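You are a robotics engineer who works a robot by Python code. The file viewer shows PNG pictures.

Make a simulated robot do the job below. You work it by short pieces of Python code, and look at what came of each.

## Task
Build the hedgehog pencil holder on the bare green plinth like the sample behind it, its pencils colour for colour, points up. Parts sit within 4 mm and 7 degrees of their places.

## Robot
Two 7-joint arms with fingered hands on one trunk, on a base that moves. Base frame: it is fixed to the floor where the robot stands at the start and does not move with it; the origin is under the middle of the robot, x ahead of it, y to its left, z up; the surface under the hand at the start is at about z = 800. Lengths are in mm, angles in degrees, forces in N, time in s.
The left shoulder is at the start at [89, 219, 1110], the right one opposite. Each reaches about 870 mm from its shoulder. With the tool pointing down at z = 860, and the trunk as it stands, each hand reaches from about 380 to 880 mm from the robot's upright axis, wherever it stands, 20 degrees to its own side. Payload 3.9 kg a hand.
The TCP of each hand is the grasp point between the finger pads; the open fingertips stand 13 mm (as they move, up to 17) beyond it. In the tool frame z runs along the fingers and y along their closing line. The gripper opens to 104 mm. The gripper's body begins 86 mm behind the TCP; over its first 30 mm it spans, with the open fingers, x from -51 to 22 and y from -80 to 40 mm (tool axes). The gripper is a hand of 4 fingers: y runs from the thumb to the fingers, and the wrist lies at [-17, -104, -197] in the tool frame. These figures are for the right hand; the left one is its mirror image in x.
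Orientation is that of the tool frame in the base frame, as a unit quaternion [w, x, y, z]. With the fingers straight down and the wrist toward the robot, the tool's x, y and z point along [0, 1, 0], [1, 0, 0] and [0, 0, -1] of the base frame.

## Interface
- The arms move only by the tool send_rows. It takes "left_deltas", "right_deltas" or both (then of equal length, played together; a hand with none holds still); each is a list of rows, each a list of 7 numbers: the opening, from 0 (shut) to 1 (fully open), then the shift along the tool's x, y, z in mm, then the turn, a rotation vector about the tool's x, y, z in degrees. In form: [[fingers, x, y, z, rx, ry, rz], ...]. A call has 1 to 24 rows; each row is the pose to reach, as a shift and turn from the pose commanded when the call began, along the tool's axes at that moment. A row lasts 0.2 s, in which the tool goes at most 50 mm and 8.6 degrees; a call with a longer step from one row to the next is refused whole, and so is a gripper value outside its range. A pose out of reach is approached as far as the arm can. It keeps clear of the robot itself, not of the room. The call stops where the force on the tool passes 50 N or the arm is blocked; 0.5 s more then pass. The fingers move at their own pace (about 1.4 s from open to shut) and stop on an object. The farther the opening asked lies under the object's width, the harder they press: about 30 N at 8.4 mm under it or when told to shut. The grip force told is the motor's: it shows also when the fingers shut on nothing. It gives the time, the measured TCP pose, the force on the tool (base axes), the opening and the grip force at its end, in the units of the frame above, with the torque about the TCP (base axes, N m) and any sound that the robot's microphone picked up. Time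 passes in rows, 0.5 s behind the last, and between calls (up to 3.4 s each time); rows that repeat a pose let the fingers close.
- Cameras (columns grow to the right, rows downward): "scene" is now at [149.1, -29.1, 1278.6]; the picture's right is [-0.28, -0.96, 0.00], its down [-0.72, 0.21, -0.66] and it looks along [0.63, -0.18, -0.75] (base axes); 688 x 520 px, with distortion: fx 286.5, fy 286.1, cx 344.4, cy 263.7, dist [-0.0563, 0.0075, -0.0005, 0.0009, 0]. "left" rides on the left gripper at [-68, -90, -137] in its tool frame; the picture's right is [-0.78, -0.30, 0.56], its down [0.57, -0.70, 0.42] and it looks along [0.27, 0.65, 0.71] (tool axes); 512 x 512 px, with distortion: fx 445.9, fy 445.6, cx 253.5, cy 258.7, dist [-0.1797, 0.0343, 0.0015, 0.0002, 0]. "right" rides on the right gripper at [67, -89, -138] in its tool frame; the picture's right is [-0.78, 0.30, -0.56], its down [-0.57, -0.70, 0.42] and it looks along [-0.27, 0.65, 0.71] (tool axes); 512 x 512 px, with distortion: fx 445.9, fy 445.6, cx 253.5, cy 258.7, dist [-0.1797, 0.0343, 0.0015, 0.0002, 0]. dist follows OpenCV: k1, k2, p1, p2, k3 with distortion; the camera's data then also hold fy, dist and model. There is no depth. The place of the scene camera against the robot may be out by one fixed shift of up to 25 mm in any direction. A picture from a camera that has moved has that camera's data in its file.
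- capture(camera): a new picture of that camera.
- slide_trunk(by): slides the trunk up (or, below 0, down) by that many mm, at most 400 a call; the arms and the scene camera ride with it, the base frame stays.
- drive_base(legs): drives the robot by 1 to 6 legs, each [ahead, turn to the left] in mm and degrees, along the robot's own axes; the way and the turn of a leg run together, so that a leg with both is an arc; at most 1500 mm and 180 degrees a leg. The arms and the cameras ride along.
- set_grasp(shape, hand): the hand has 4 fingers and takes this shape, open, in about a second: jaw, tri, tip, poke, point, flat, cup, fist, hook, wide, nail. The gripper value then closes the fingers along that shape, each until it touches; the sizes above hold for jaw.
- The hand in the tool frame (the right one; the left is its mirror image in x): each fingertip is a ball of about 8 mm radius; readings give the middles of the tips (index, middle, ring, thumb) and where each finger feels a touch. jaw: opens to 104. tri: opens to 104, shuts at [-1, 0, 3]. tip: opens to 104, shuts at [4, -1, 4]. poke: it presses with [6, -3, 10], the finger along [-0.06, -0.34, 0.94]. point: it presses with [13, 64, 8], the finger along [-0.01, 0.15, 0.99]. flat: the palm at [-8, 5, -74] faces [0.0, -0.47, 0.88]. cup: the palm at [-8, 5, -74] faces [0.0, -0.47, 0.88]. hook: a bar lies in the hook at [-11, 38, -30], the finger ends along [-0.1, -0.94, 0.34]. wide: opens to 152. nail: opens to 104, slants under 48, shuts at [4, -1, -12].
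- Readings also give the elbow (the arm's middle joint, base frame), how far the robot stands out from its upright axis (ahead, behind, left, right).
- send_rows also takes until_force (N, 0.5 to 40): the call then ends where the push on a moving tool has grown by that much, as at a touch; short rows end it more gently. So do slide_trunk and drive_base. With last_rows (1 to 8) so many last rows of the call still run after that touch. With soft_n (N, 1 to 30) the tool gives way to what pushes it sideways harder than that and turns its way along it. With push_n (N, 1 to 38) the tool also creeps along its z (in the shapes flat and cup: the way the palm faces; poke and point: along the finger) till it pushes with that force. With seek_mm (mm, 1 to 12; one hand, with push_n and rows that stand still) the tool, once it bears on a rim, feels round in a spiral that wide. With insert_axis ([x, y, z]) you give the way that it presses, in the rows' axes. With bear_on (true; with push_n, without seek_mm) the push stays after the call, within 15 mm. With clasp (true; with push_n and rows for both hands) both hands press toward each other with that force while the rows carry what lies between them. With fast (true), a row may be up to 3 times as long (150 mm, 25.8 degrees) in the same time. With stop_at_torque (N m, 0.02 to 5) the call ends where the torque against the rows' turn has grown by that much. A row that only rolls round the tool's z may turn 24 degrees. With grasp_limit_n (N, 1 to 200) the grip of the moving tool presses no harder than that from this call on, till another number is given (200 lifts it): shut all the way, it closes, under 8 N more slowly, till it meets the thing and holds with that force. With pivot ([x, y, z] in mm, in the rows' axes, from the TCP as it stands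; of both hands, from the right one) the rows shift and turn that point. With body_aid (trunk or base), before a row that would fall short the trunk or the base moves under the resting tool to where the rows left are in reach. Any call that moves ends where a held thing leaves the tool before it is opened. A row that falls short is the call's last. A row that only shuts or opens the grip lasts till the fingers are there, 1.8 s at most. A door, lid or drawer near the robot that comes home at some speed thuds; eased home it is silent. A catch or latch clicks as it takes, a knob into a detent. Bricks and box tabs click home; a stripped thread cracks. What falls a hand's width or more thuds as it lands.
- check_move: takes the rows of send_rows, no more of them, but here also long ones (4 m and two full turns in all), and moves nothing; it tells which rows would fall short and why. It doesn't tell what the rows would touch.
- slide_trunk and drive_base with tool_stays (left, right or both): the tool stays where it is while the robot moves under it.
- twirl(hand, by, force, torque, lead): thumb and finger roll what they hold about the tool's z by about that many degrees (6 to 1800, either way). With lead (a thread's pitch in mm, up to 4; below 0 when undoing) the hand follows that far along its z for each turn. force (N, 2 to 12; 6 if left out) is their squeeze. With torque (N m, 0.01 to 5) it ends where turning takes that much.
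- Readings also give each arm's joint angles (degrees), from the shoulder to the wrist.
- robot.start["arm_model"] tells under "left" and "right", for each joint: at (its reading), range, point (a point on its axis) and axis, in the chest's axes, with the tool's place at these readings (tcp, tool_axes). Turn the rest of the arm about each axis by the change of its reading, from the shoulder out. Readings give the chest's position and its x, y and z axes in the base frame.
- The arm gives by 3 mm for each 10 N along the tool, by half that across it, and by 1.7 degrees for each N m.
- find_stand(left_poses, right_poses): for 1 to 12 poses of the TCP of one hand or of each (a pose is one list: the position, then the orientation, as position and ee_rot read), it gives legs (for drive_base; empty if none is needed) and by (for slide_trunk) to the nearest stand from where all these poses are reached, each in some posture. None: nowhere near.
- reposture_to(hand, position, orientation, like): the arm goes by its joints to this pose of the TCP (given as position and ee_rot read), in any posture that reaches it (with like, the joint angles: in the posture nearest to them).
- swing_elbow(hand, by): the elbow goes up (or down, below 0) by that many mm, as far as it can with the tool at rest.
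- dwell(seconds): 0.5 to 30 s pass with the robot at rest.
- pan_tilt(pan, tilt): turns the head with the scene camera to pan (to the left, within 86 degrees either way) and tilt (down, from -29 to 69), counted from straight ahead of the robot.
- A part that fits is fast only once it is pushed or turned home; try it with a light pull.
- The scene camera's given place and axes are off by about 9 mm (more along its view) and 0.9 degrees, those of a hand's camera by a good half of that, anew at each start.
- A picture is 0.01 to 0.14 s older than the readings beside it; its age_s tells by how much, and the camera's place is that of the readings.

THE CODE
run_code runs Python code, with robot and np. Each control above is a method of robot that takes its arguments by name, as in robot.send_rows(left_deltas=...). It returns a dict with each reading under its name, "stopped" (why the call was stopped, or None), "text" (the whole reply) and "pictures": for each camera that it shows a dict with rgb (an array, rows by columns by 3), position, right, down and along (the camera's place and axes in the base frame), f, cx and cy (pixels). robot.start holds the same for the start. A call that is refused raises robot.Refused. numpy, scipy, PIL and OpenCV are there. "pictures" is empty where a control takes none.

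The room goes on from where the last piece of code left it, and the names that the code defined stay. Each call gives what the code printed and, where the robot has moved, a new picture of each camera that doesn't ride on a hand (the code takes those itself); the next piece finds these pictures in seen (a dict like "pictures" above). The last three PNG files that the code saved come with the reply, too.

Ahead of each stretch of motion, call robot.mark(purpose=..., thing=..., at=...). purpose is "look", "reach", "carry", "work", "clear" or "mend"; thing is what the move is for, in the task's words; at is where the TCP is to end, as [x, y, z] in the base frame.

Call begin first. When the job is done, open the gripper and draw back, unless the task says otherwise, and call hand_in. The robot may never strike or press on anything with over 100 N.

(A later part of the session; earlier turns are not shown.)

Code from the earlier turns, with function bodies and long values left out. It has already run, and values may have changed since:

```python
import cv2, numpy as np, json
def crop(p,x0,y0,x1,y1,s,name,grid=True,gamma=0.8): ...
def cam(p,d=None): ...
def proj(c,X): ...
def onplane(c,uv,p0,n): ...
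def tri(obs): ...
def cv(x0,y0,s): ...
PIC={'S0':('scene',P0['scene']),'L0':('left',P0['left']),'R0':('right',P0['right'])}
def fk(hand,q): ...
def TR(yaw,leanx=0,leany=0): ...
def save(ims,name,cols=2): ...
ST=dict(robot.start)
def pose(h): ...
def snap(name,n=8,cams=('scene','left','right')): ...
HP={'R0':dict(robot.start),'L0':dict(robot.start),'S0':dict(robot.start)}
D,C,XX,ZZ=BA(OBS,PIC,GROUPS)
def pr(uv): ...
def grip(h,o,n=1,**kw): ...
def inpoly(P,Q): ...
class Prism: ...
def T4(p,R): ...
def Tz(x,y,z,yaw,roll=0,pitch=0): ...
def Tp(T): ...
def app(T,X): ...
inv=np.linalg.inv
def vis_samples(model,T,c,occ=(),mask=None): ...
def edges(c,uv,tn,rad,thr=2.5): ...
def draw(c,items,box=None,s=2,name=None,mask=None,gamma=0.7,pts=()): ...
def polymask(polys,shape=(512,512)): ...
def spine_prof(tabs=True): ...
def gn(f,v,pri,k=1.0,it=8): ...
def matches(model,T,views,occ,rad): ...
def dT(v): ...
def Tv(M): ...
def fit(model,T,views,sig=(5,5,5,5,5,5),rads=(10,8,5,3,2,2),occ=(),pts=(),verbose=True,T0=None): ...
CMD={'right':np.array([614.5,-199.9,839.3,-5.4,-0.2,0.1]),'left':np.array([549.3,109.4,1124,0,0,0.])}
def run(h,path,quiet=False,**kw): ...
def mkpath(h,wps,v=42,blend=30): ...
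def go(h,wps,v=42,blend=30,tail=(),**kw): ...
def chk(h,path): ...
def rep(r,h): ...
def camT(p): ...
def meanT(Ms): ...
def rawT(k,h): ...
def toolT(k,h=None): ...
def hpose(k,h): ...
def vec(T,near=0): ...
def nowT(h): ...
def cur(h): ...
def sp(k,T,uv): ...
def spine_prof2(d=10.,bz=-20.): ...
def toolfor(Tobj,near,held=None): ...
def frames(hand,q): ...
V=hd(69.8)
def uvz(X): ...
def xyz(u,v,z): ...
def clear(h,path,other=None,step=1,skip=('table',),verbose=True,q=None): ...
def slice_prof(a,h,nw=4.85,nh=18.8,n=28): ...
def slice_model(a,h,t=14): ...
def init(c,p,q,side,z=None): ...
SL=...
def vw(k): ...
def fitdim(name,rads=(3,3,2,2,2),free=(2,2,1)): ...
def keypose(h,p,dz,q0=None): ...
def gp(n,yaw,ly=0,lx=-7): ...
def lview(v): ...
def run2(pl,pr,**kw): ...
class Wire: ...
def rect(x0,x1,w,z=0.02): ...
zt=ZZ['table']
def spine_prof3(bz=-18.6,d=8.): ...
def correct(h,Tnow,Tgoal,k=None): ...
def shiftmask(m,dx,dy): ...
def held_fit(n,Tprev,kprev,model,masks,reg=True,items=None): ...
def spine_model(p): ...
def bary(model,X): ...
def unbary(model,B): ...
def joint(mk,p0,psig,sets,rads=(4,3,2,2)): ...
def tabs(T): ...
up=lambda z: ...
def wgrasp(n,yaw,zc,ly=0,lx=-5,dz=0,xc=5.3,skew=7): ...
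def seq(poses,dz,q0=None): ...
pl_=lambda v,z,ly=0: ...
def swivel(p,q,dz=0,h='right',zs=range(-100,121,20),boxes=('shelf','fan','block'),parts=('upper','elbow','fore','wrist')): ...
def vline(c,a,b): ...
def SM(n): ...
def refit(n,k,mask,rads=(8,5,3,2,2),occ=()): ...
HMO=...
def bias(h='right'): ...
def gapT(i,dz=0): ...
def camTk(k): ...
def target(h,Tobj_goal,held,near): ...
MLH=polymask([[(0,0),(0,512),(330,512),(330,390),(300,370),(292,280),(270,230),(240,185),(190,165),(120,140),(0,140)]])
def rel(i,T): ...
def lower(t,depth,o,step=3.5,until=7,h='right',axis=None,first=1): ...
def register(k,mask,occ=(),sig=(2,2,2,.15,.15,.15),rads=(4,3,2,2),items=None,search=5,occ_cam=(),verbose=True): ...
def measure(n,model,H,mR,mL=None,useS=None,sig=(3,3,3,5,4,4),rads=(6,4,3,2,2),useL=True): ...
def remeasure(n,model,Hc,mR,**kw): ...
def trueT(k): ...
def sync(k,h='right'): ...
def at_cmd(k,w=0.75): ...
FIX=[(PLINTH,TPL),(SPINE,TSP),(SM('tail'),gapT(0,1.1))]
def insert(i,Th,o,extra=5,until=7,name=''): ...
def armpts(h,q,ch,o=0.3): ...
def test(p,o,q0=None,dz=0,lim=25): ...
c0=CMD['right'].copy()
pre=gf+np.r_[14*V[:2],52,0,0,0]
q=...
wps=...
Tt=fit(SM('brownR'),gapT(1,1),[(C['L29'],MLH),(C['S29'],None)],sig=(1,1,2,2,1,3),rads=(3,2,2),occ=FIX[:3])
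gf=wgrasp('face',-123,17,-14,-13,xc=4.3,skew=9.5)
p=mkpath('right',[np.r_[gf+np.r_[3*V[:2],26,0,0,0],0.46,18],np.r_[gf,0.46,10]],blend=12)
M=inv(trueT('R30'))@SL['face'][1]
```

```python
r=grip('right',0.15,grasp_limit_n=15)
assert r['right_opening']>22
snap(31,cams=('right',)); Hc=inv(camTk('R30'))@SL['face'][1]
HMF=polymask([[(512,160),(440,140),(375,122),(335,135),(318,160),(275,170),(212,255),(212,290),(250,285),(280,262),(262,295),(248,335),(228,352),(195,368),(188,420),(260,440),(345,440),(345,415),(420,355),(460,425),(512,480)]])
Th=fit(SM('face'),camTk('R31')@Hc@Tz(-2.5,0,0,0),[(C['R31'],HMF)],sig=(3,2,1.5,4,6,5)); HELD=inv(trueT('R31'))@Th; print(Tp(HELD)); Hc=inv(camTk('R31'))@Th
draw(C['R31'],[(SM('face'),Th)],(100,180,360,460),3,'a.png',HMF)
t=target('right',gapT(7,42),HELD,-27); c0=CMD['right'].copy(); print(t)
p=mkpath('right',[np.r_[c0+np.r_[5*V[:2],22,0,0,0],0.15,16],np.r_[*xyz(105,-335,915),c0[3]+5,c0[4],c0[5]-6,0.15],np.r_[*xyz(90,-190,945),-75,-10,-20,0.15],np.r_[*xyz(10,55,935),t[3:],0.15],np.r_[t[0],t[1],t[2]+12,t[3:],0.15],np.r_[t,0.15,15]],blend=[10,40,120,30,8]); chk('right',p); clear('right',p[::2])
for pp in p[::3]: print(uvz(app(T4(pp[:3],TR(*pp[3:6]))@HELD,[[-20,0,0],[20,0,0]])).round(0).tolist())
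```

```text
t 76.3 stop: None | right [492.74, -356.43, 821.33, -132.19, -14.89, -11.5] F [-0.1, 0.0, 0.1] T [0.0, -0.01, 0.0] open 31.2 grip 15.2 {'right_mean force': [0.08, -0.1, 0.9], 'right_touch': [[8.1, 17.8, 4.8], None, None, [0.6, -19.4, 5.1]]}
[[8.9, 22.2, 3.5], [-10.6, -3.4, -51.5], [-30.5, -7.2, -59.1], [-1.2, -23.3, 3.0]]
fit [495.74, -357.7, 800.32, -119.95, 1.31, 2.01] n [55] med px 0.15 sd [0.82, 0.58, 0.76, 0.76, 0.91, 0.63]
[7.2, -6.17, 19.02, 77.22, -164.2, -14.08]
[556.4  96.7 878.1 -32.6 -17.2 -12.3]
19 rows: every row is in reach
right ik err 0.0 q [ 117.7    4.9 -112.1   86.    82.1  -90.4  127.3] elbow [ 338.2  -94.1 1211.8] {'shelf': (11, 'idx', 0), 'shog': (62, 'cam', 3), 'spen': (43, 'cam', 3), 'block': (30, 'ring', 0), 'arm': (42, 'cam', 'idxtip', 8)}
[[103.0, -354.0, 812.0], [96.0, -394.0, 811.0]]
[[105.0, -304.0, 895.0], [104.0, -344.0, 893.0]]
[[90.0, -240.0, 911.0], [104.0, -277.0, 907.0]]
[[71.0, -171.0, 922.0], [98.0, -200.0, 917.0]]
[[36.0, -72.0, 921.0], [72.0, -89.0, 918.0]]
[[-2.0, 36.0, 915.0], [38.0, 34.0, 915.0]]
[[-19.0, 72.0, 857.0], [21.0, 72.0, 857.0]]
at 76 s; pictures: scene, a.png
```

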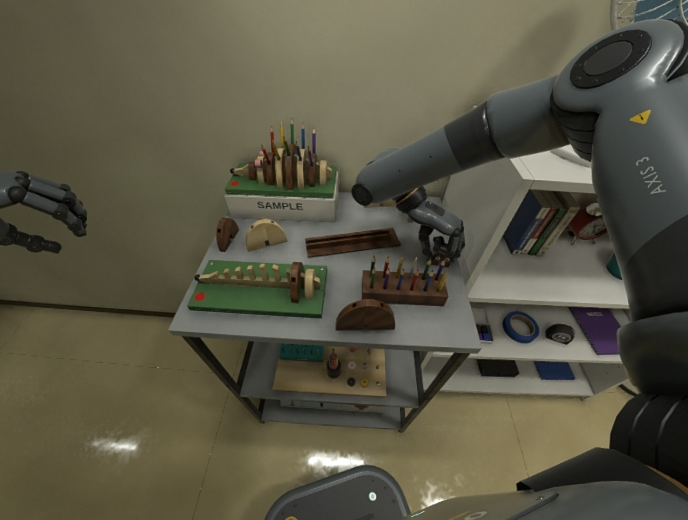

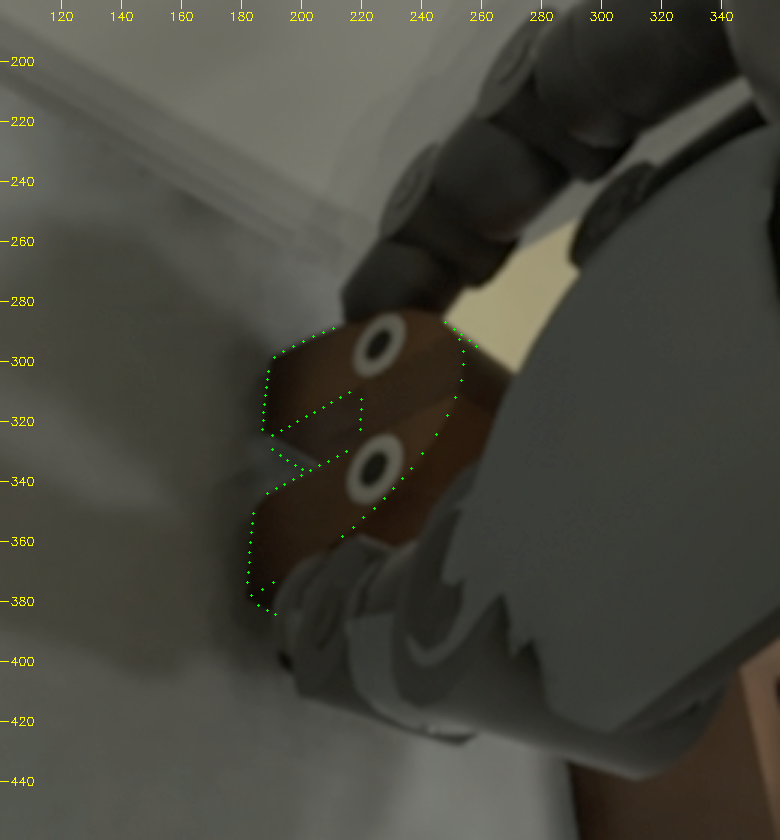

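```python
robot.mark(purpose='carry',thing='face slice',at=(t[:3]-[0,0,41]).tolist())
r=run('right',p); print(ST['right_joint angles'],ST['right_elbow'])
Th,Hc=remeasure(32,SM('face'),Hc,HMF); rel(7,Th); sync('R32')
save([draw(C['R32'],[(SM('face'),Th)]+FIX,(60,220,380,480),3,None,HMF),draw(C['L32'],[(SM('face'),Th)]+FIX,(310,160,480,350),4)],'a.png')
```

```text
t 80.6 stop: None | right [556.85, 97.64, 884.02, -32.51, -17.58, -11.86] F [1.3, 2.1, 6.6] T [0.03, -0.01, -0.04] open 29.1 grip 14.9 {'right_touch': [[8.2, 13.3, 5.4], None, None, [0.9, -15.7, 4.5]]}
   err [0.5, 0.9, 5.97, 0.13, -0.41, 0.48]
[117.8, 5.5, -111.5, 86.5, 81.4, -90.8, 127.5] [338.7, -101.8, 1212.2]
reg R32 [1.2, 2.21, -0.33, 0.02, 0.03, 0.03] n 521 med 0.36
reg L32 [-0.27, -0.44, -1.51, 0.01, 0.03, -0.03] n 765 med 0.30
fit [555.95, 101.21, 861.66, -15.93, 2.25, -3.35] n [32, 103] med px 0.45 sd [0.7, 0.72, 0.72, 1.04, 1.29, 1.02]
  gap 7 du,dv,dz,yaw,roll(about u),pitch(about v) [-2.24, 1.32, 46.68, 4.02, 2.24, -3.35]
sync [-1.75, -0.22, 6.05, 0.11, -0.45, 0.49]
at 81 s; pictures: scene, a.png
```

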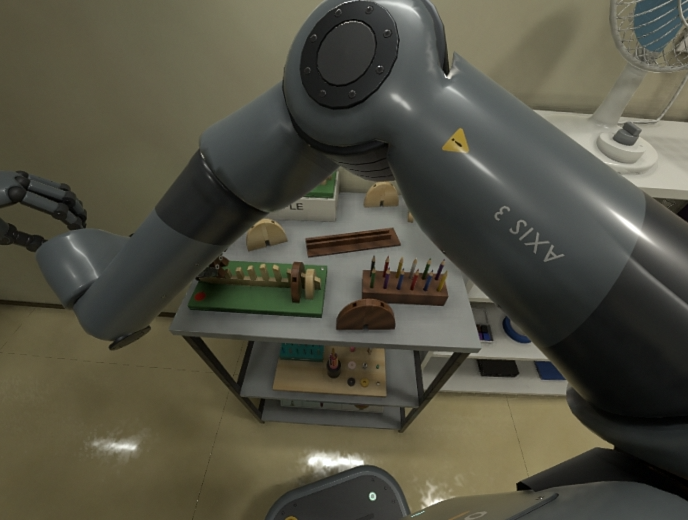

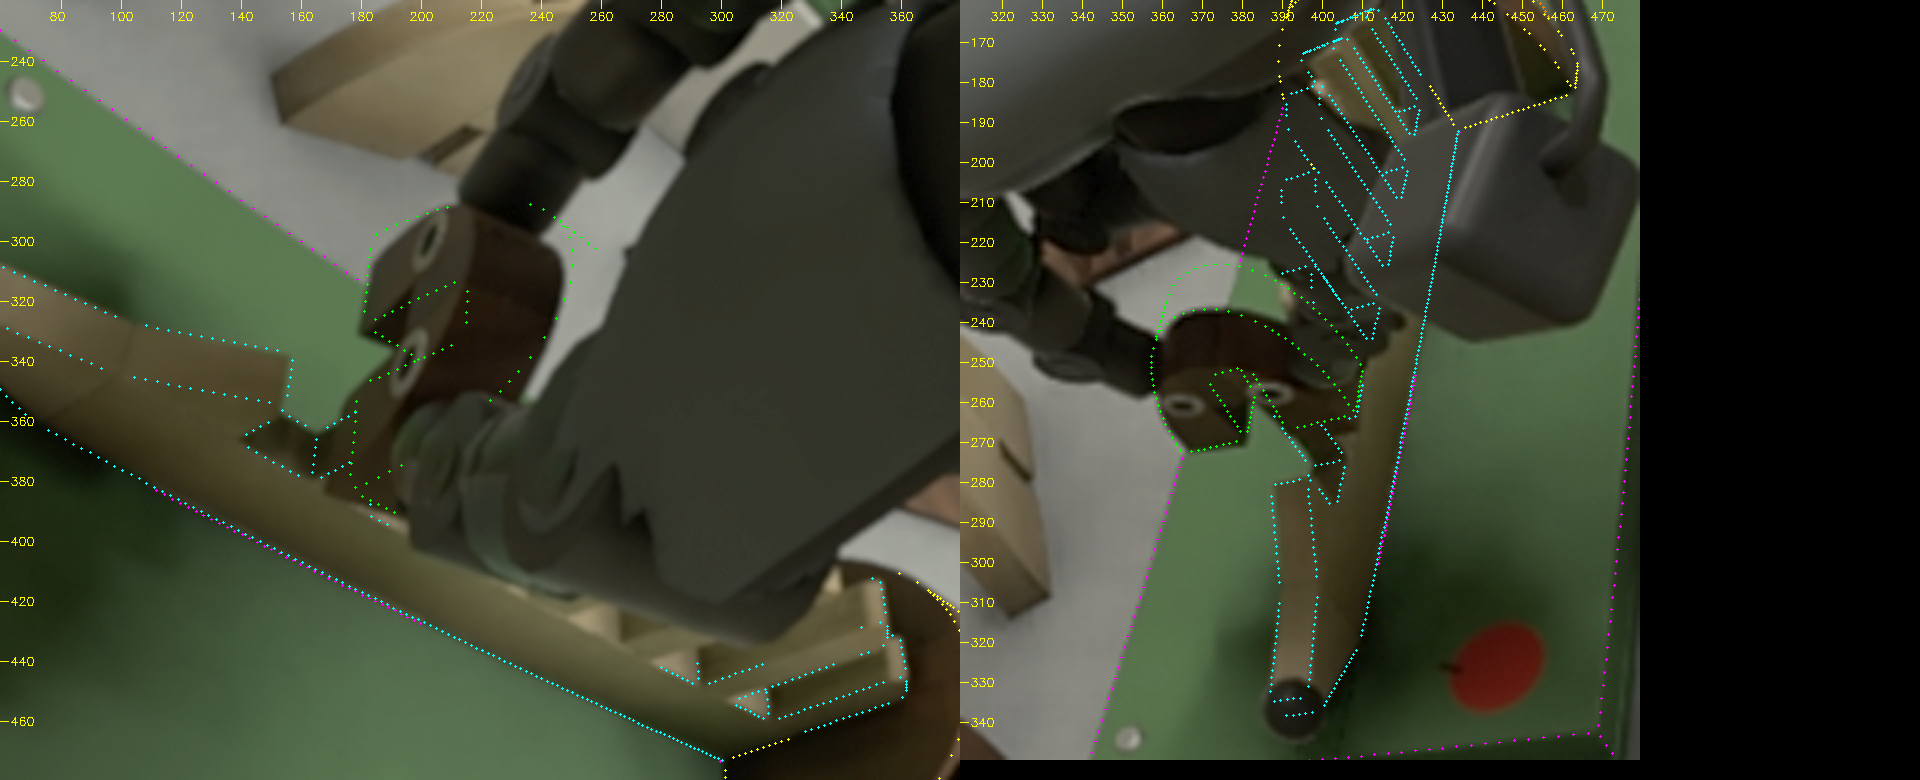

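```python
ML32=polymask([[(300,100),(512,100),(512,250),(425,250),(405,258),(392,252),(388,228),(355,222),(356,262),(300,262)]])
for k,m in (('L32',ML32|MLH),): C[k]=cam(PIC[k][1],D['left']); register(k,m,occ=[(SM('face'),Th)])
class Ring(Wire):
    def __init__(s,c,r,n):
        t=np.linspace(0,2*np.pi,16,endpoint=False); s.X=np.array(c)+r*np.c_[np.cos(t),0*t,np.sin(t)]; s.T=np.c_[-np.sin(t),0*t,np.cos(t)]; s.n=n
    def samples(s,eye): return (s.X,s.T) if (eye[1]-s.X[0,1])*s.n>0 else (np.zeros((0,3)),np.zeros((0,3)))
M30=SL['face'][1]
for uv in [cv(100,180,3)(376,332),cv(100,180,3)(363,447)]: print('eye',app(inv(M30),onplane(C['R30'],uv,app(M30,[0,7.2,0]),M30[:3,1])))
a=cv(60,220,3); b=cv(310,160,4)
e1,_=tri([(C['R32'],a(429,241)),(C['L32'],b(1183-960,405))]); e2,_2=tri([(C['R32'],a(406,364)),(C['L32'],b(1272-960,392))]); print(app(inv(gapT(7)),[e1,e2]),_,_2)
FACE=SM('face')+[Ring([sx*10,sy*7.2,21.3],4.9,sy) for sx in (-1,1) for sy in (-1,1)]
best=None
for roll in (-20,-30,-40):
    T=gapT(7)@Tz(0,0,0,3,roll,-3); T[:3,3]+=(e1+e2)/2-app(T,[0,7.2,21.3])
    T=fit(FACE,T,[(C['R32'],HMF),(C['L32'],ML32)],sig=(3,3,3,10,6,6),rads=(6,4,3,2,2),occ=FIX)
    if best is None or fit.score>best[0]: best=(fit.score,T)
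Th=best[1]; rel(7,Th); Hc=inv(camTk('R32'))@Th; M=inv(trueT('R32'))@Th; print('touches on the slice',app(inv(M),[[8.2,13.3,5.4],[0.9,-15.7,4.5]]),ST['right_fingertips'])
save([draw(C['R32'],[(FACE,Th)]+FIX,(130,260,290,420),5,None,HMF,gamma=0.5),draw(C['L32'],[(FACE,Th)]+FIX,(335,205,435,305),8,gamma=0.5)],'a.png')
```

```text
reg L32 [-0.01, -0.43, -0.93, 0.01, 0.03, 0.01] n 355 med 0.20
eye [10.   7.2 22. ]
eye [-9.8  7.2 22.1]
[[  8.1  10.4  61.6]
 [-13.9  13.2  61.8]] [array([ 1.1, -0.4]), array([0.3, 0.5])] [array([ 1. , -0.5]), array([0.4, 0.4])]
fit [556.38, 96.98, 857.0, -21.82, -17.29, -5.69] n [126, 143] med px 0.21 sd [0.49, 0.27, 0.64, 0.39, 0.94, 0.34]
fit [553.96, 95.04, 862.64, -19.89, -31.21, -4.75] n [89, 117] med px 0.46 sd [0.76, 0.29, 1.17, 0.67, 1.96, 0.42]
fit [553.13, 94.99, 865.94, -15.97, -38.09, -6.83] n [103, 122] med px 0.46 sd [1.03, 0.17, 1.32, 0.44, 2.79, 0.42]
  gap 7 du,dv,dz,yaw,roll(about u),pitch(about v) [-0.39, -2.51, 42.02, -1.87, -17.29, -5.69]
touches on the slice [[ 16.4  -3.1  22.9]
 [-13.2  -5.3  18.7]] [[7.8, 19.5, 3.2], [-10.5, -2.4, -56.3], [-29.8, -3.8, -63.8], [0.0, -21.4, 1.8]]
at 81 s; pictures: a.png
```

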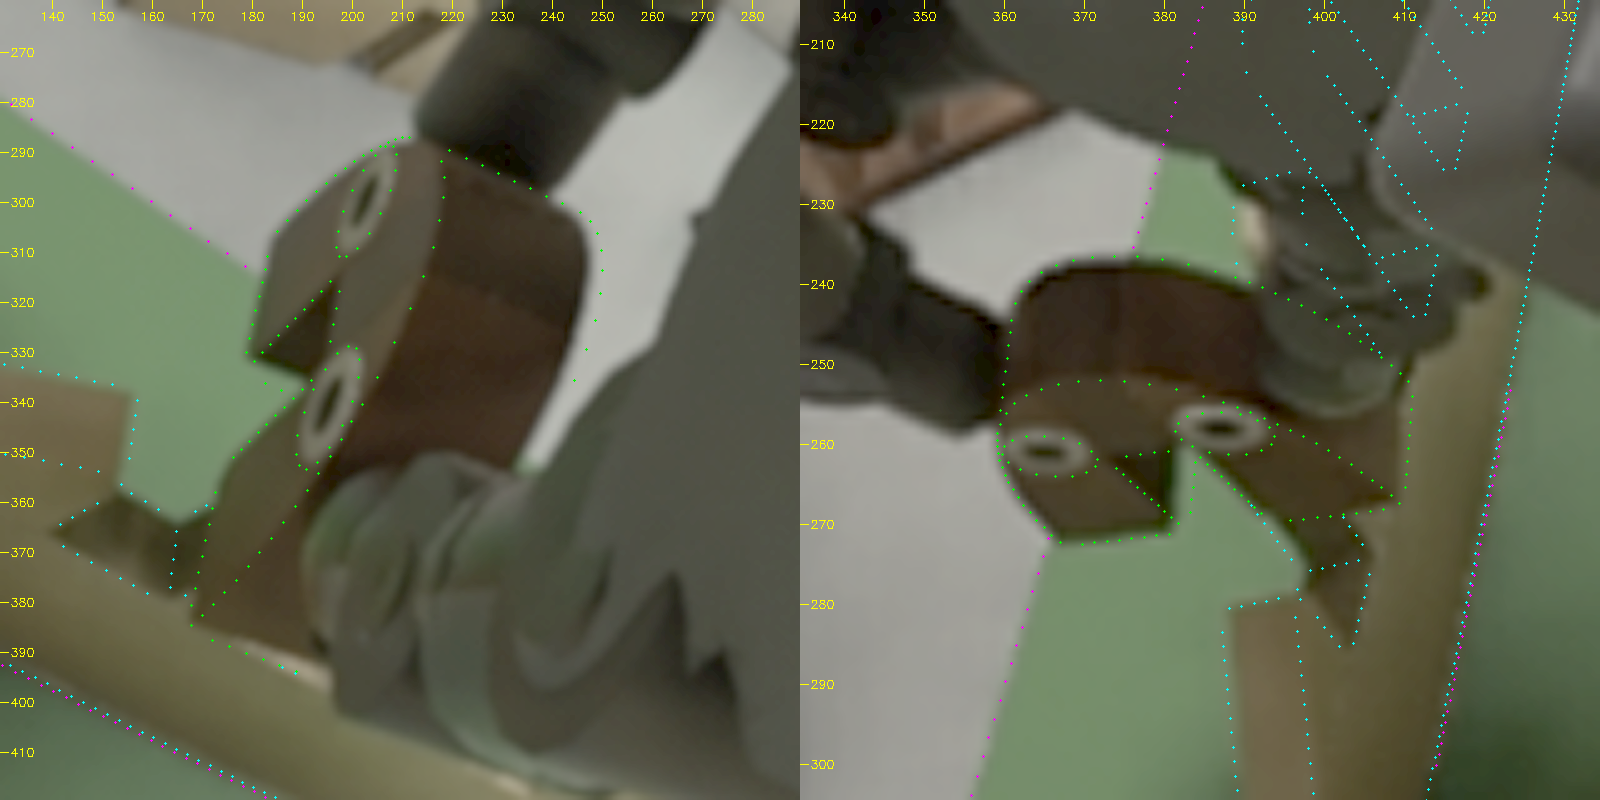

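```python
print(r['text'])
draw(C['S32'],[(FACE,Th)]+FIX,(190,235,260,300),14,'a.png',gamma=0.5);
crop(C['L32']['rgb'],0,0,512,512,2,'b.png');
```

```text
t: 80.6
left_position: [565.4, 291.0, 991.7]
left_ee_rot: [0.187, 0.975, 0.115, 0.024]
left_wrist_force: [-0.2, 0.2, -0.5]
left_wrist_torque: [-0.02, 0.04, -0.01]
left_opening: 32.4
left_gripper_force: 0.1
left_shape: jaw
left_fingertips: [[-9.5, 23.6, 3.7], [10.8, 24.3, 4.1], [32.8, 23.9, -0.1], [0.1, -25.3, 3.0]]
left_joint angles: [31.7, 55.6, 5.8, 92.7, 110.0, -92.3, -48.0]
left_elbow: [225.1, 448.0, 986.5]
right_position: [556.8, 97.7, 883.7]
right_ee_rot: [0.183, 0.855, 0.486, -0.016]
right_wrist_force: [1.3, 2.1, 6.6]
right_wrist_torque: [0.03, -0.01, -0.04]
right_opening: 29.1
right_gripper_force: 14.9
right_shape: tip
right_fingertips: [[7.8, 19.5, 3.2], [-10.5, -2.4, -56.3], [-29.8, -3.8, -63.8], [0.0, -21.4, 1.8]]
right_touch: [[8.2, 13.3, 5.4], -, -, [0.9, -15.7, 4.5]]
right_joint angles: [117.8, 5.5, -111.5, 86.5, 81.4, -90.8, 127.5]
right_elbow: [338.7, -101.8, 1212.2]
right joints allow a turn about the tool's z of: [10.0, -180.0]
trunk travel left (down, up): [-549.0, 391.0]
robot x, y, heading: [-0.4, -1.7, -0.4]
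stands out: [618.0, 235.0, 519.0, 295.0]
chest position: [-1.1, 0.5, 1096.1]
chest axes: [[1.0, 0.0003, 0.0009], [-0.0003, 1.0, -0.0007], [-0.0009, 0.0007, 1.0]]
head pan, tilt: [-16.3, 48.8]
at 81 s; pictures: a.png, b.png
```

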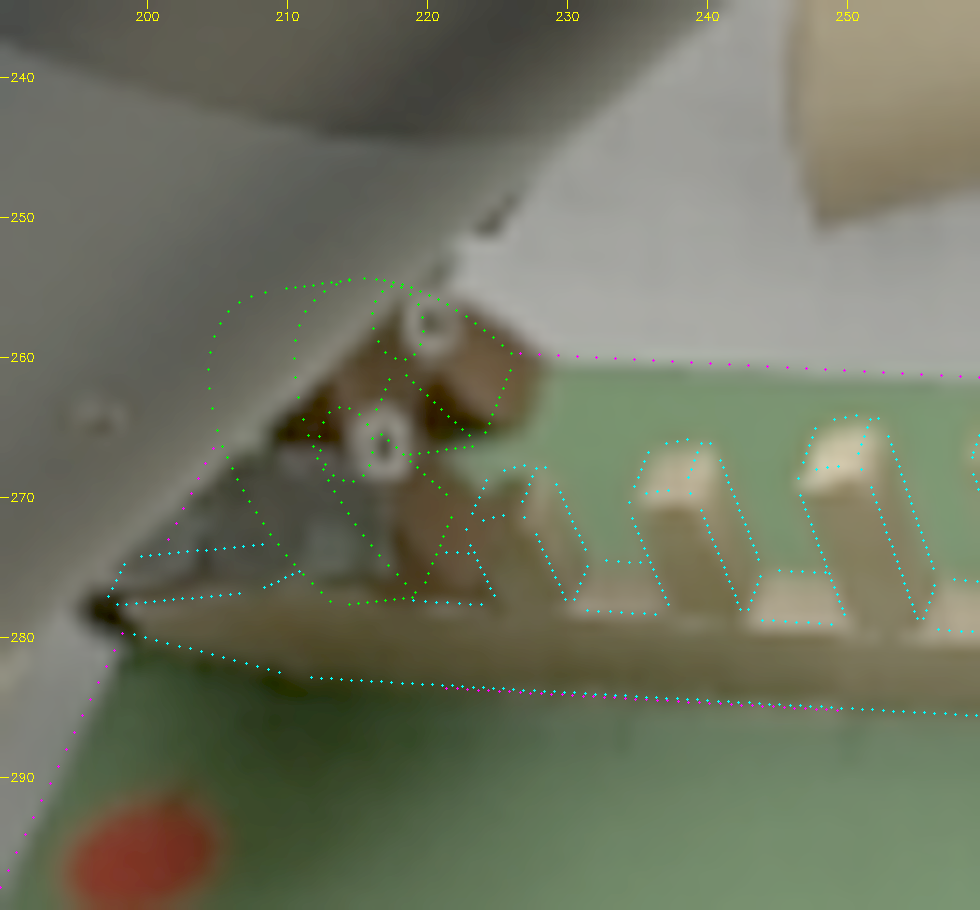

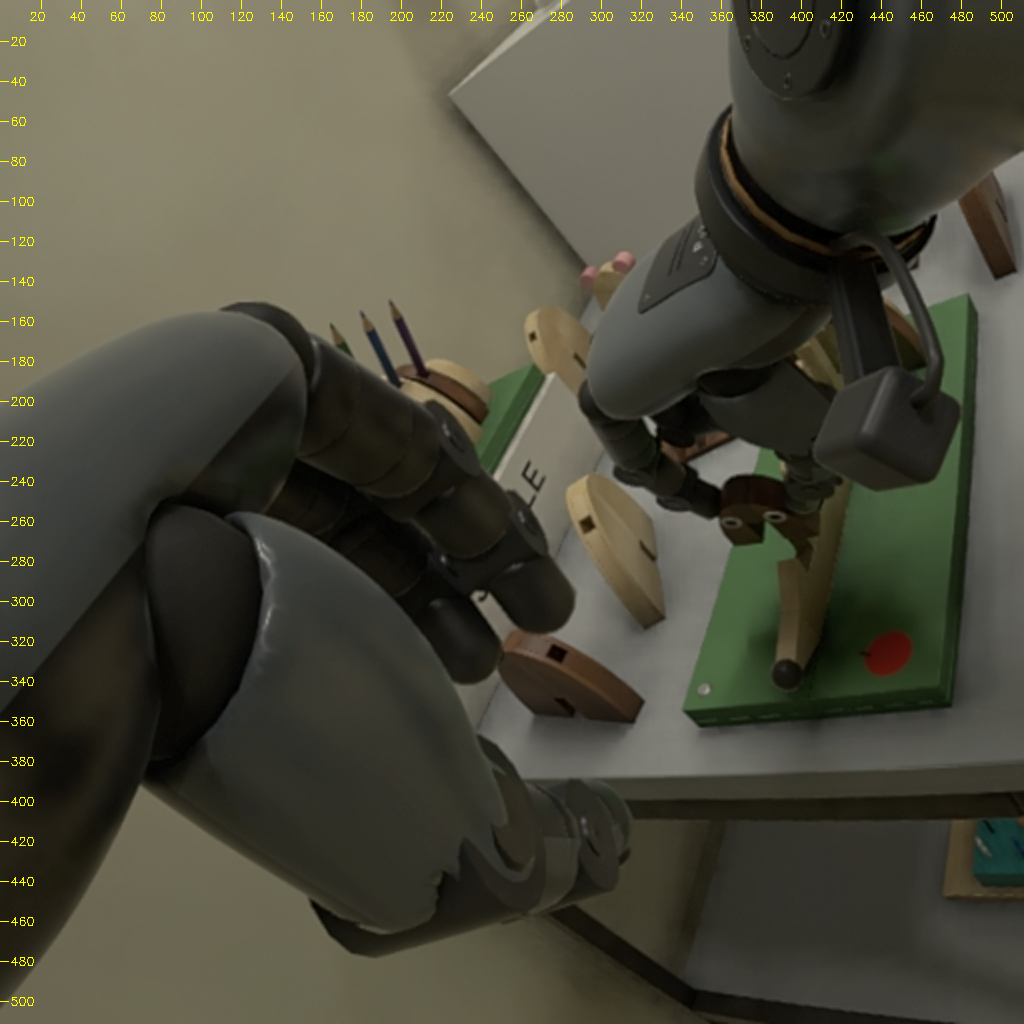

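```python
MS32=polymask([[(0,0),(688,0),(688,520),(480,290),(400,190),(335,170),(260,215),(228,247),(221,255),(208,265),(217,268),(217,277),(198,278),(192,282),(150,330),(0,330)]],(520,688))
C['S32']=cam(PIC['S32'][1],D['scene']); register('S32',MS32,occ=[(SM('face'),Th)],search=0)
s=cv(190,235,14)
pts=[(C['R32'],np.array([10,7.2,22.05]),a(429,241)),(C['R32'],np.array([-10,7.2,22.05]),a(406,364)),(C['L32'],np.array([10,7.2,22.05]),b(1183-960,405)),(C['L32'],np.array([-10,7.2,22.05]),b(1272-960,392)),(C['S32'],np.array([10,-7.2,22.05]),s(434,322)),(C['S32'],np.array([-10,-7.2,22.05]),s(384,447))]
FACE=SM('face')+[Ring([sx*10,sy*7.2,22.05],4.7,sy) for sx in (-1,1) for sy in (-1,1)]
v,H=gn(lambda v:np.concatenate([(proj(c,app(Th@dT(v),X))[0]-uv) for c,X,uv in pts]),np.zeros(6),lambda v:v/30,k=5); T=Th@dT(v); rel(7,T); print([np.round(proj(c,app(T,X))[0]-uv,1).tolist() for c,X,uv in pts])
T=fit(FACE,T,[(C['R32'],HMF),(C['L32'],ML32),(C['S32'],MS32)],sig=(3,3,3,10,6,6),rads=(4,3,2,2),occ=FIX,pts=pts); M=rel(7,T)
print('foot corners',app(M,[[4.85,-7,0],[-4.85,-7,0],[4.85,7,0],[-4.85,7,0]]).round(1).tolist())
print('touches on the slice',app(inv(inv(trueT('R32'))@T),[[8.2,13.3,5.4],[0.9,-15.7,4.5]]))
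save([draw(C['R32'],[(FACE,T)]+FIX,(130,260,290,420),3,None,HMF,gamma=0.5),draw(C['L32'],[(FACE,T)]+FIX,(335,205,435,305),5,gamma=0.5),draw(C['S32'],[(FACE,T)]+FIX,(195,245,245,295),10,gamma=0.5)],'a.png',3)
```

```text
reg S32 [0.21, -0.63, -0.88, 0.02, -0.01, -0.03] n 1209 med 0.10
  gap 7 du,dv,dz,yaw,roll(about u),pitch(about v) [2.51, -3.52, 38.71, -0.57, -13.89, -6.71]
[[0.5, 0.1], [0.7, 0.4], [-0.1, 1.1], [-0.4, 1.5], [-0.5, 0.5], [-0.3, 0.3]]
fit [558.54, 93.63, 854.32, -20.58, -17.44, -6.85] n [129, 145, 91] med px 0.30 sd [0.33, 0.2, 0.38, 0.34, 0.65, 0.34]
  gap 7 du,dv,dz,yaw,roll(about u),pitch(about v) [2.78, -4.93, 39.33, -0.63, -17.44, -6.85]
foot corners [[7.3, -11.7, 42.0], [-2.4, -11.5, 40.8], [7.9, 1.7, 37.8], [-1.7, 1.8, 36.7]]
touches on the slice [[ 14.1  -1.9  26.1]
 [-15.6  -3.8  22.7]]
at 81 s; pictures: a.png
```

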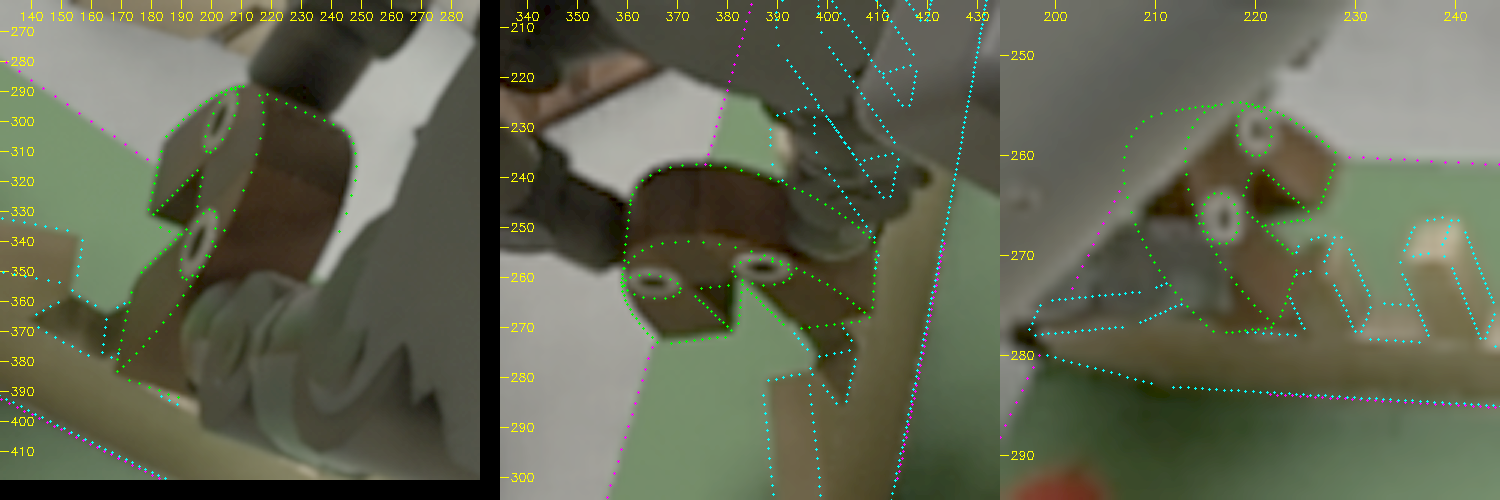

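```python
Th=T; Hc=inv(camTk('R32'))@Th
t=correct('right',Th,gapT(7,39)); c1=CMD['right'].copy(); CMD['right']=c1-[0.3,0.5,4.5,0,0,0]; print(c1,t)
robot.mark(purpose='mend',thing='face slice, tilted in the pinch',at=t[:3].tolist())
p=np.array([np.r_[c1+[0,0,1.5,0,0,0],0.15],np.r_[c1+(t-c1)*0.35+[0,0,3,0,0,0],0.15],np.r_[c1+(t-c1)*0.7+[0,0,2,0,0,0],0.15],np.r_[t,0.15]])
chk('right',p)
r=run('right',p,grasp_limit_n=9)
snap(33)
def armmask(k,n=None,grow=4,skip=()):
    c=C[k]; st=HP[k]; P,Rr,Nm=armpts('right',np.array(st['right_joint angles']),np.array(st['chest position']),st['right_opening']/104)
    kk='R'+k[1:]
    if kk in C:
        p,R,_=fk('right',np.array(st['right_joint angles'])); off=trueT(kk)[:3,3]-(p+st['chest position']); P=P+off
    m=np.zeros(c['rgb'].shape[:2],np.uint8); Y=(P-c['t'])@c['R']
    for x,y,r_,nm in zip(P,Y,Rr,Nm):
        if y[2]>40 and np.hypot(y[0],y[1])<1.8*y[2] and nm not in skip:
            u=proj(c,x)[0]; cv2.circle(m,(int(u[0]),int(u[1])),int((r_+grow)*c['K'][0,0]/y[2]*np.linalg.norm(y)/y[2]),1,-1)
    return m>0
def measure(n,model,H,mR,sig=(3,3,3,5,4,4),rads=(6,4,3,2,2),cams='RLS',skip=('idxtip','idx','mid','ring'),T0=None):
    views=[]
    for k in cams:
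        kk=k+str(n); C[kk]=cam(PIC[kk][1],D[PIC[kk][0]])
        m=mR if k=='R' else (armmask(kk,skip=skip,grow=2)|MLH if k=='L' else armmask(kk,grow=3))
        register(kk,m,**({'occ_cam':[(model,H)]} if k=='R' else {'occ':[(model,camTk('R%s'%n)@H)],'search':3 if k=='L' else 0})); views.append((C[kk],m))
    measure.views=views
    return fit(model,camTk('R%s'%n)@H,views,sig=sig,rads=rads,occ=FIX)
def look(n,model,T,name='a.png',w=(80,50,25),s=(3,5,10),ctr=(0,0,20)):
    ims=[]
    for (c,m),ww,ss in zip(measure.views,w,s):
        u=proj(c,app(T,ctr))[0].astype(int); u=np.clip(u,ww,511-ww); ims.append(draw(c,[(model,T)]+FIX,(u[0]-ww,u[1]-ww,u[0]+ww,u[1]+ww),ss,None,m,gamma=0.55))
    save(ims,name,3)
Th=measure(33,FACE,Hc,HMF,sig=(3,3,3,8,5,5)); rel(7,Th); Hc=inv(camTk('R33'))@Th; sync('R33'); look(33,FACE,Th)
```

```text
[554.6  96.5 884.1 -32.5 -17.6 -11.9] [553.9  92.3 883.1 -30.2  -7.6   4. ]
4 rows: every row is in reach
t 81.8 stop: None | right [556.25, 93.56, 885.69, -30.37, -7.67, 4.05] F [1.7, 0.6, 2.9] T [0.0, -0.03, 0.03] open 28.7 grip 5.6 {'right_touch': [[6.8, 14.0, 5.4], None, None, [2.1, -13.8, 5.1]]}
   err [2.33, 1.29, 2.56, -0.22, -0.06, 0.07]
reg R33 [1.71, 0.49, 0.41, -0.09, 0.03, -0.07] n 576 med 0.48
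reg L33 [-0.17, -0.86, -0.96, 0.05, 0.05, -0.0] n 673 med 0.22
reg S33 [0.21, -0.69, -0.48, 0.03, 0.0, -0.01] n 1003 med 0.10
fit [557.52, 95.45, 855.86, -22.15, -11.47, 0.81] n [102, 140] med px 0.38 sd [0.38, 0.22, 0.46, 0.58, 1.08, 0.43]
  gap 7 du,dv,dz,yaw,roll(about u),pitch(about v) [1.19, -3.56, 40.88, -2.19, -11.48, 0.8]
sync [1.48, -0.52, 2.89, -0.24, 0.01, -0.02]
at 82 s; pictures: scene, a.png
```

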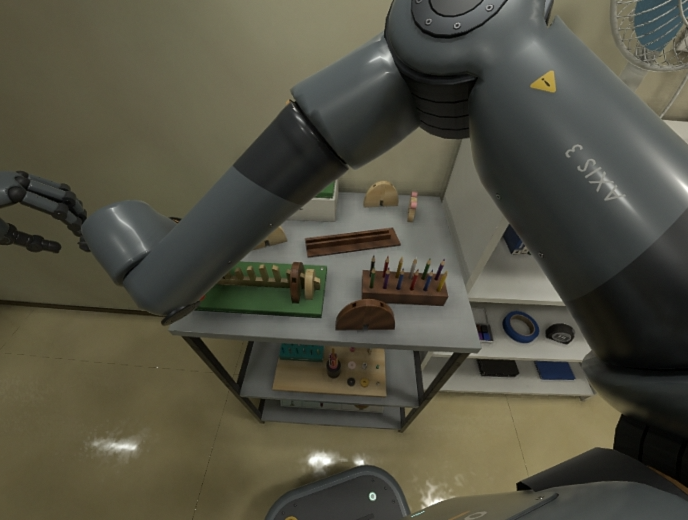

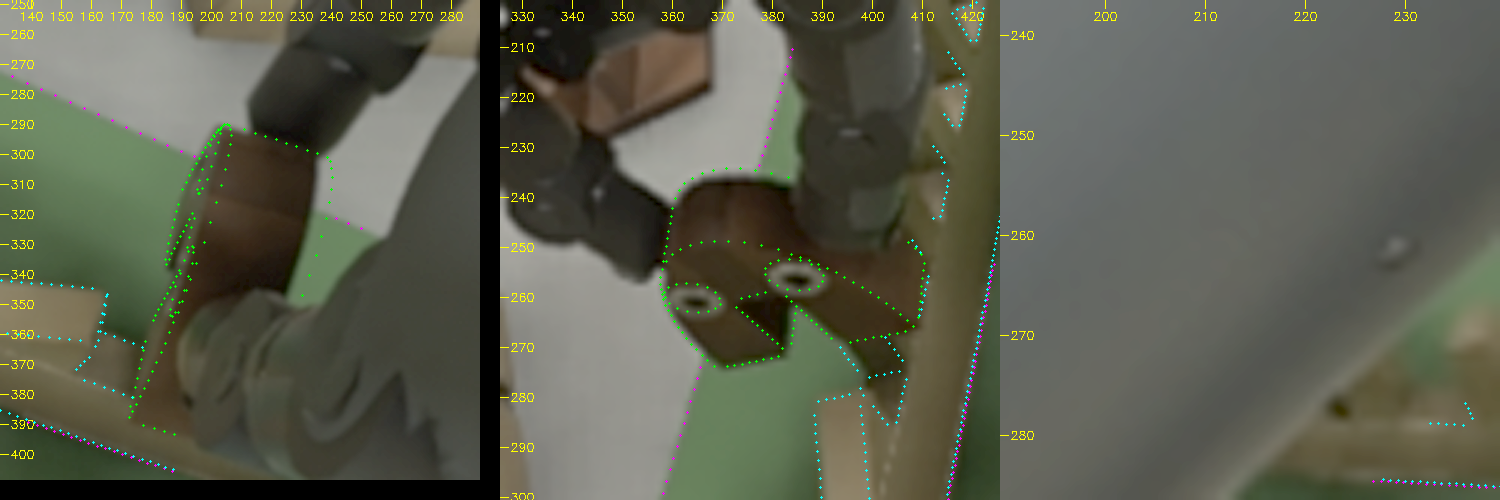

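```python
def multi(model,T,starts,sig,rads=(5,3,2,2),piv=(0,0,24)):
    best=None
    for s_ in starts:
        P=T4(piv,np.eye(3)); Tn=fit(model,T@P@dT(np.array(s_,float))@inv(P),measure.views,sig=sig,rads=rads,occ=FIX,verbose=False)
        if best is None or fit.score>best[0]: best=(fit.score,Tn,fit.med,s_)
    print('best',round(best[0],1),round(best[2],2),best[3]); return best[1]
Th=multi(FACE,Th,[[0,dy,dz,rx,0,0] for dy in (0,1.2) for dz in (0,-2) for rx in (0,-5,-10)],(3,3,3,8,5,5)); M=rel(7,Th); Hc=inv(camTk('R33'))@Th
print('foot corners',app(M,[[4.85,-7,0],[-4.85,-7,0],[4.85,7,0],[-4.85,7,0]]).round(1).tolist())
print('touches on the slice',app(inv(inv(trueT('R33'))@Th),[[6.8,14,5.4],[2.1,-13.8,5.1]]),ST['right_fingertips'])
look(33,FACE,Th,w=(70,40),s=(5,9))
```

```text
best 161.8 0.25 [0, 1.2, -2, -5, 0, 0]
  gap 7 du,dv,dz,yaw,roll(about u),pitch(about v) [0.93, -3.75, 40.97, -2.13, -14.32, 0.65]
foot corners [[5.5, -10.7, 42.6], [-4.1, -10.4, 42.8], [6.0, 2.8, 39.2], [-3.7, 3.2, 39.3]]
touches on the slice [[ 14.8  -5.9  26.6]
 [-13.1  -5.3  22.6]] [[8.3, 18.0, 3.3], [-11.1, -3.2, -53.1], [-30.1, -6.6, -61.3], [1.6, -19.4, 1.9]]
at 82 s; pictures: none, as the robot has not moved
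```

```python
look(33,FACE,Th,name='c.png',w=(70,40),s=(5,9))
save([crop(C['R33']['rgb'],130,250,280,420,5,'tmp0.jpg',gamma=0.45),crop(C['L33']['rgb'],335,205,435,305,8,'tmp0.jpg',gamma=0.45)],'b.png')
print(ST['right_wrist_force'],ST['right_wrist_torque'])
```

```text
[1.7, 0.6, 2.9] [0.0, -0.03, 0.03]
at 82 s; pictures: b.png
```

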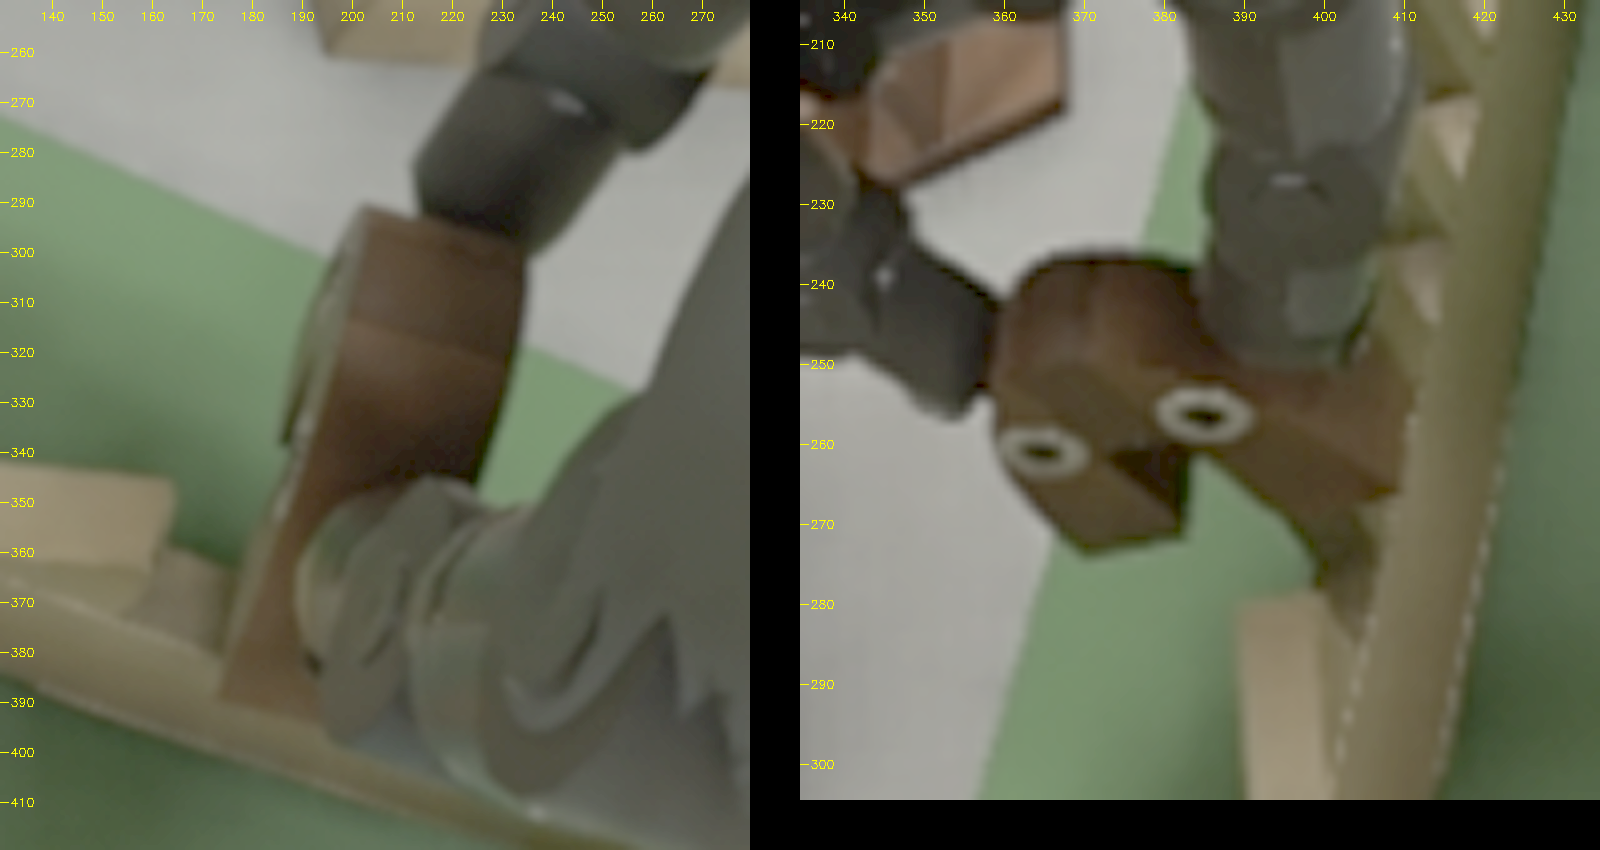

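```python
Th=gapT(7)@T4([1.6,-1.3,-1.5],np.eye(3))@inv(gapT(7))@Th; Hc=inv(camTk('R33'))@Th
c1=CMD['right'].copy(); t=correct('right',Th,gapT(7,39.5)@Tz(0,0.3,0,0)); CMD['right']=c1-[0.2,0.1,1.3,0,0,0]; print(c1,t)
p=np.array([np.r_[c1+[0,0,2,0,0,0],0.15],np.r_[c1+(t-c1)*0.5+[0,0,2,0,0,0],0.15],np.r_[t,0.15],np.r_[t-[0,0,4,0,0,0],0.15],np.r_[t-[0,0,9,0,0,0],0.15]])
r=run('right',p)
snap(34)
Th=measure(34,FACE,Hc,HMF,sig=(3,3,3,8,5,5))
Th=multi(FACE,Th,[[0,dy,dz,rx,0,0] for dy in (0,1.2) for dz in (0,-2) for rx in (5,0,-5,-10)],(3,3,3,8,5,5)); M=rel(7,Th); Hc=inv(camTk('R34'))@Th; sync('R34')
print('touches on the slice',app(inv(inv(trueT('R34'))@Th),[x for x in r['right_touch'] if x]) if r.get('right_touch') else None)
look(34,FACE,Th,w=(70,40,25),s=(4,7,10))
```

```text
[555.4  91.8 886.  -30.4  -7.6   4. ] [551.9  90.4 884.4 -28.6  -6.1  18.2]
t 83.6 stop: stopped in row 5 (right hand): the held thing left the tool; the commanded pose is now the measured one | right [553.62, 89.89, 873.81, -28.74, -5.84, 18.37] F [0.0, 0.5, 0.0] T [0.02, 0.01, 0.01] open 16.3 grip 9.4 {'stopped in row 5 (right hand)': 'the held thing left the tool; the commanded pose is now the measured one'}
   err [0.0, 0.0, 0.0, 0.0, 0.0, 0.0]
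reg R34 [2.33, 2.25, -3.22, 0.04, -0.02, -0.12] n 451 med 0.30
reg L34 [0.29, -0.81, -1.64, 0.06, 0.01, -0.02] n 560 med 0.18
reg S34 [0.0, -0.41, -0.07, 0.02, 0.0, 0.0] n 439 med 0.11
fit [553.01, 101.0, 847.41, -22.21, 4.67, 3.56] n [46, 86] med px 0.51 sd [0.63, 0.2, 0.5, 0.61, 1.77, 0.75]
best 84.4 0.32 [0, 1.2, -2, -5, 0, 0]
  gap 7 du,dv,dz,yaw,roll(about u),pitch(about v) [-6.26, -0.35, 31.72, -3.56, -1.98, 2.04]
sync [-4.1, -0.94, 1.6, 0.12, -0.03, -0.06]
touches on the slice None
at 84 s; pictures: scene, a.png
```

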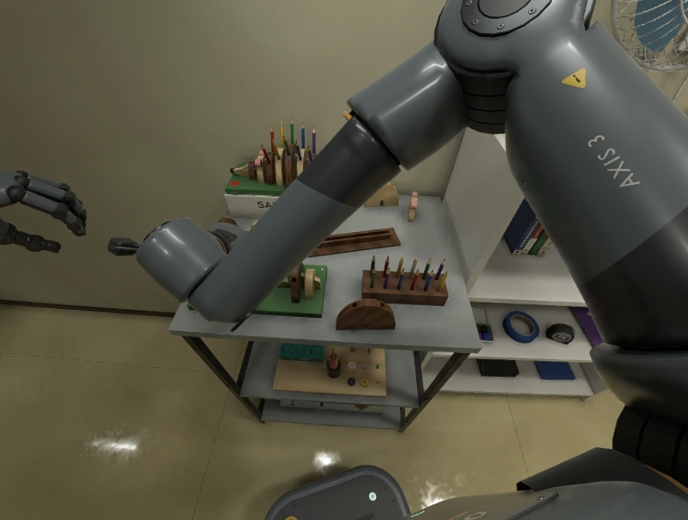

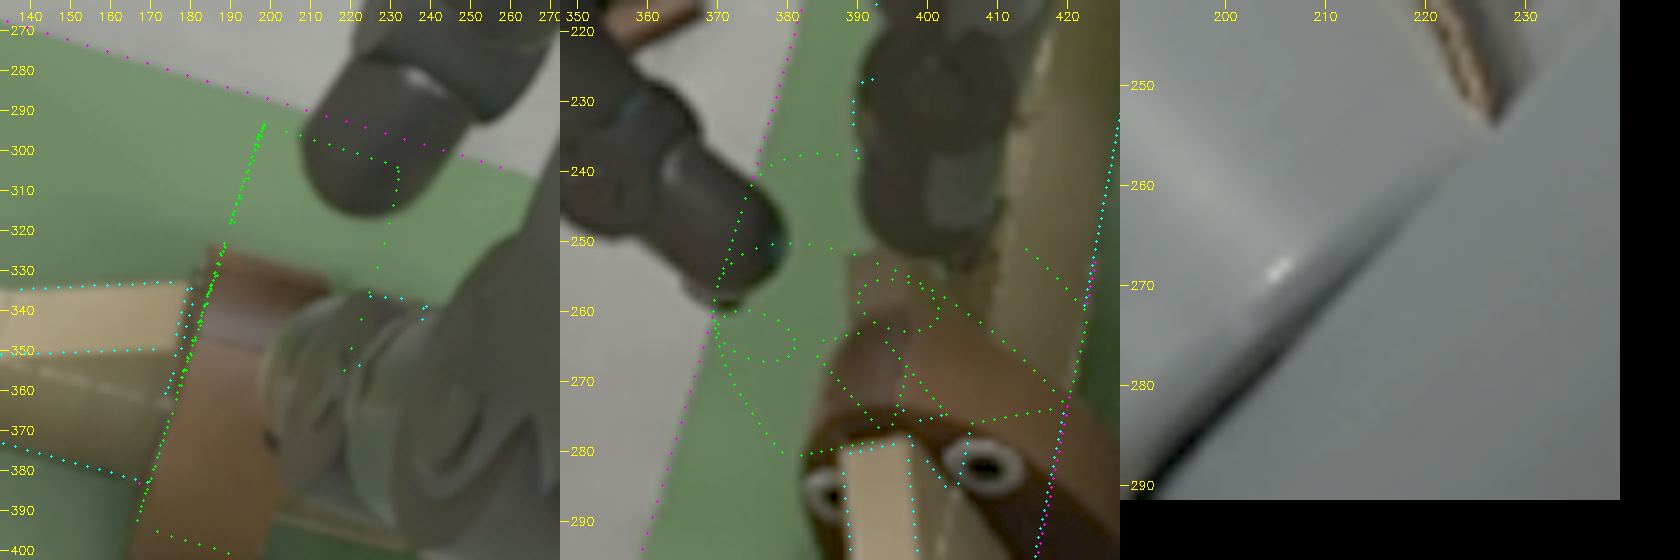

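```python
for k,m in (('R34',HMF),('L34',armmask('L34')|MLH)):
    C[k]=cam(PIC[k][1],D[PIC[k][0]]); register(k,m,occ=[(FACE,gapT(7,1.2))],search=4)
measure.views=[(C['R34'],HMF),(C['L34'],armmask('L34',grow=0)|MLH)]
Tf=multi(FACE,gapT(7,1.2),[[0,0,dz,0,0,0] for dz in (0,2,5)],(2,2,3,4,4,4)); rel(7,Tf); sync('R34')
look(34,FACE,Tf,w=(80,45),s=(4,7))
```

```text
reg R34 [2.32, 2.26, -3.22, 0.04, -0.02, -0.12] n 453 med 0.30
reg L34 [0.32, -0.79, -1.69, 0.07, 0.01, -0.03] n 536 med 0.17
best 138.9 0.19 [0, 0, 0, 0, 0, 0]
  gap 7 du,dv,dz,yaw,roll(about u),pitch(about v) [-0.66, -0.04, 1.7, -0.04, 0.6, 0.81]
sync [0.0, 0.0, -0.0, -0.0, -0.0, -0.0]
at 84 s; pictures: a.png
```

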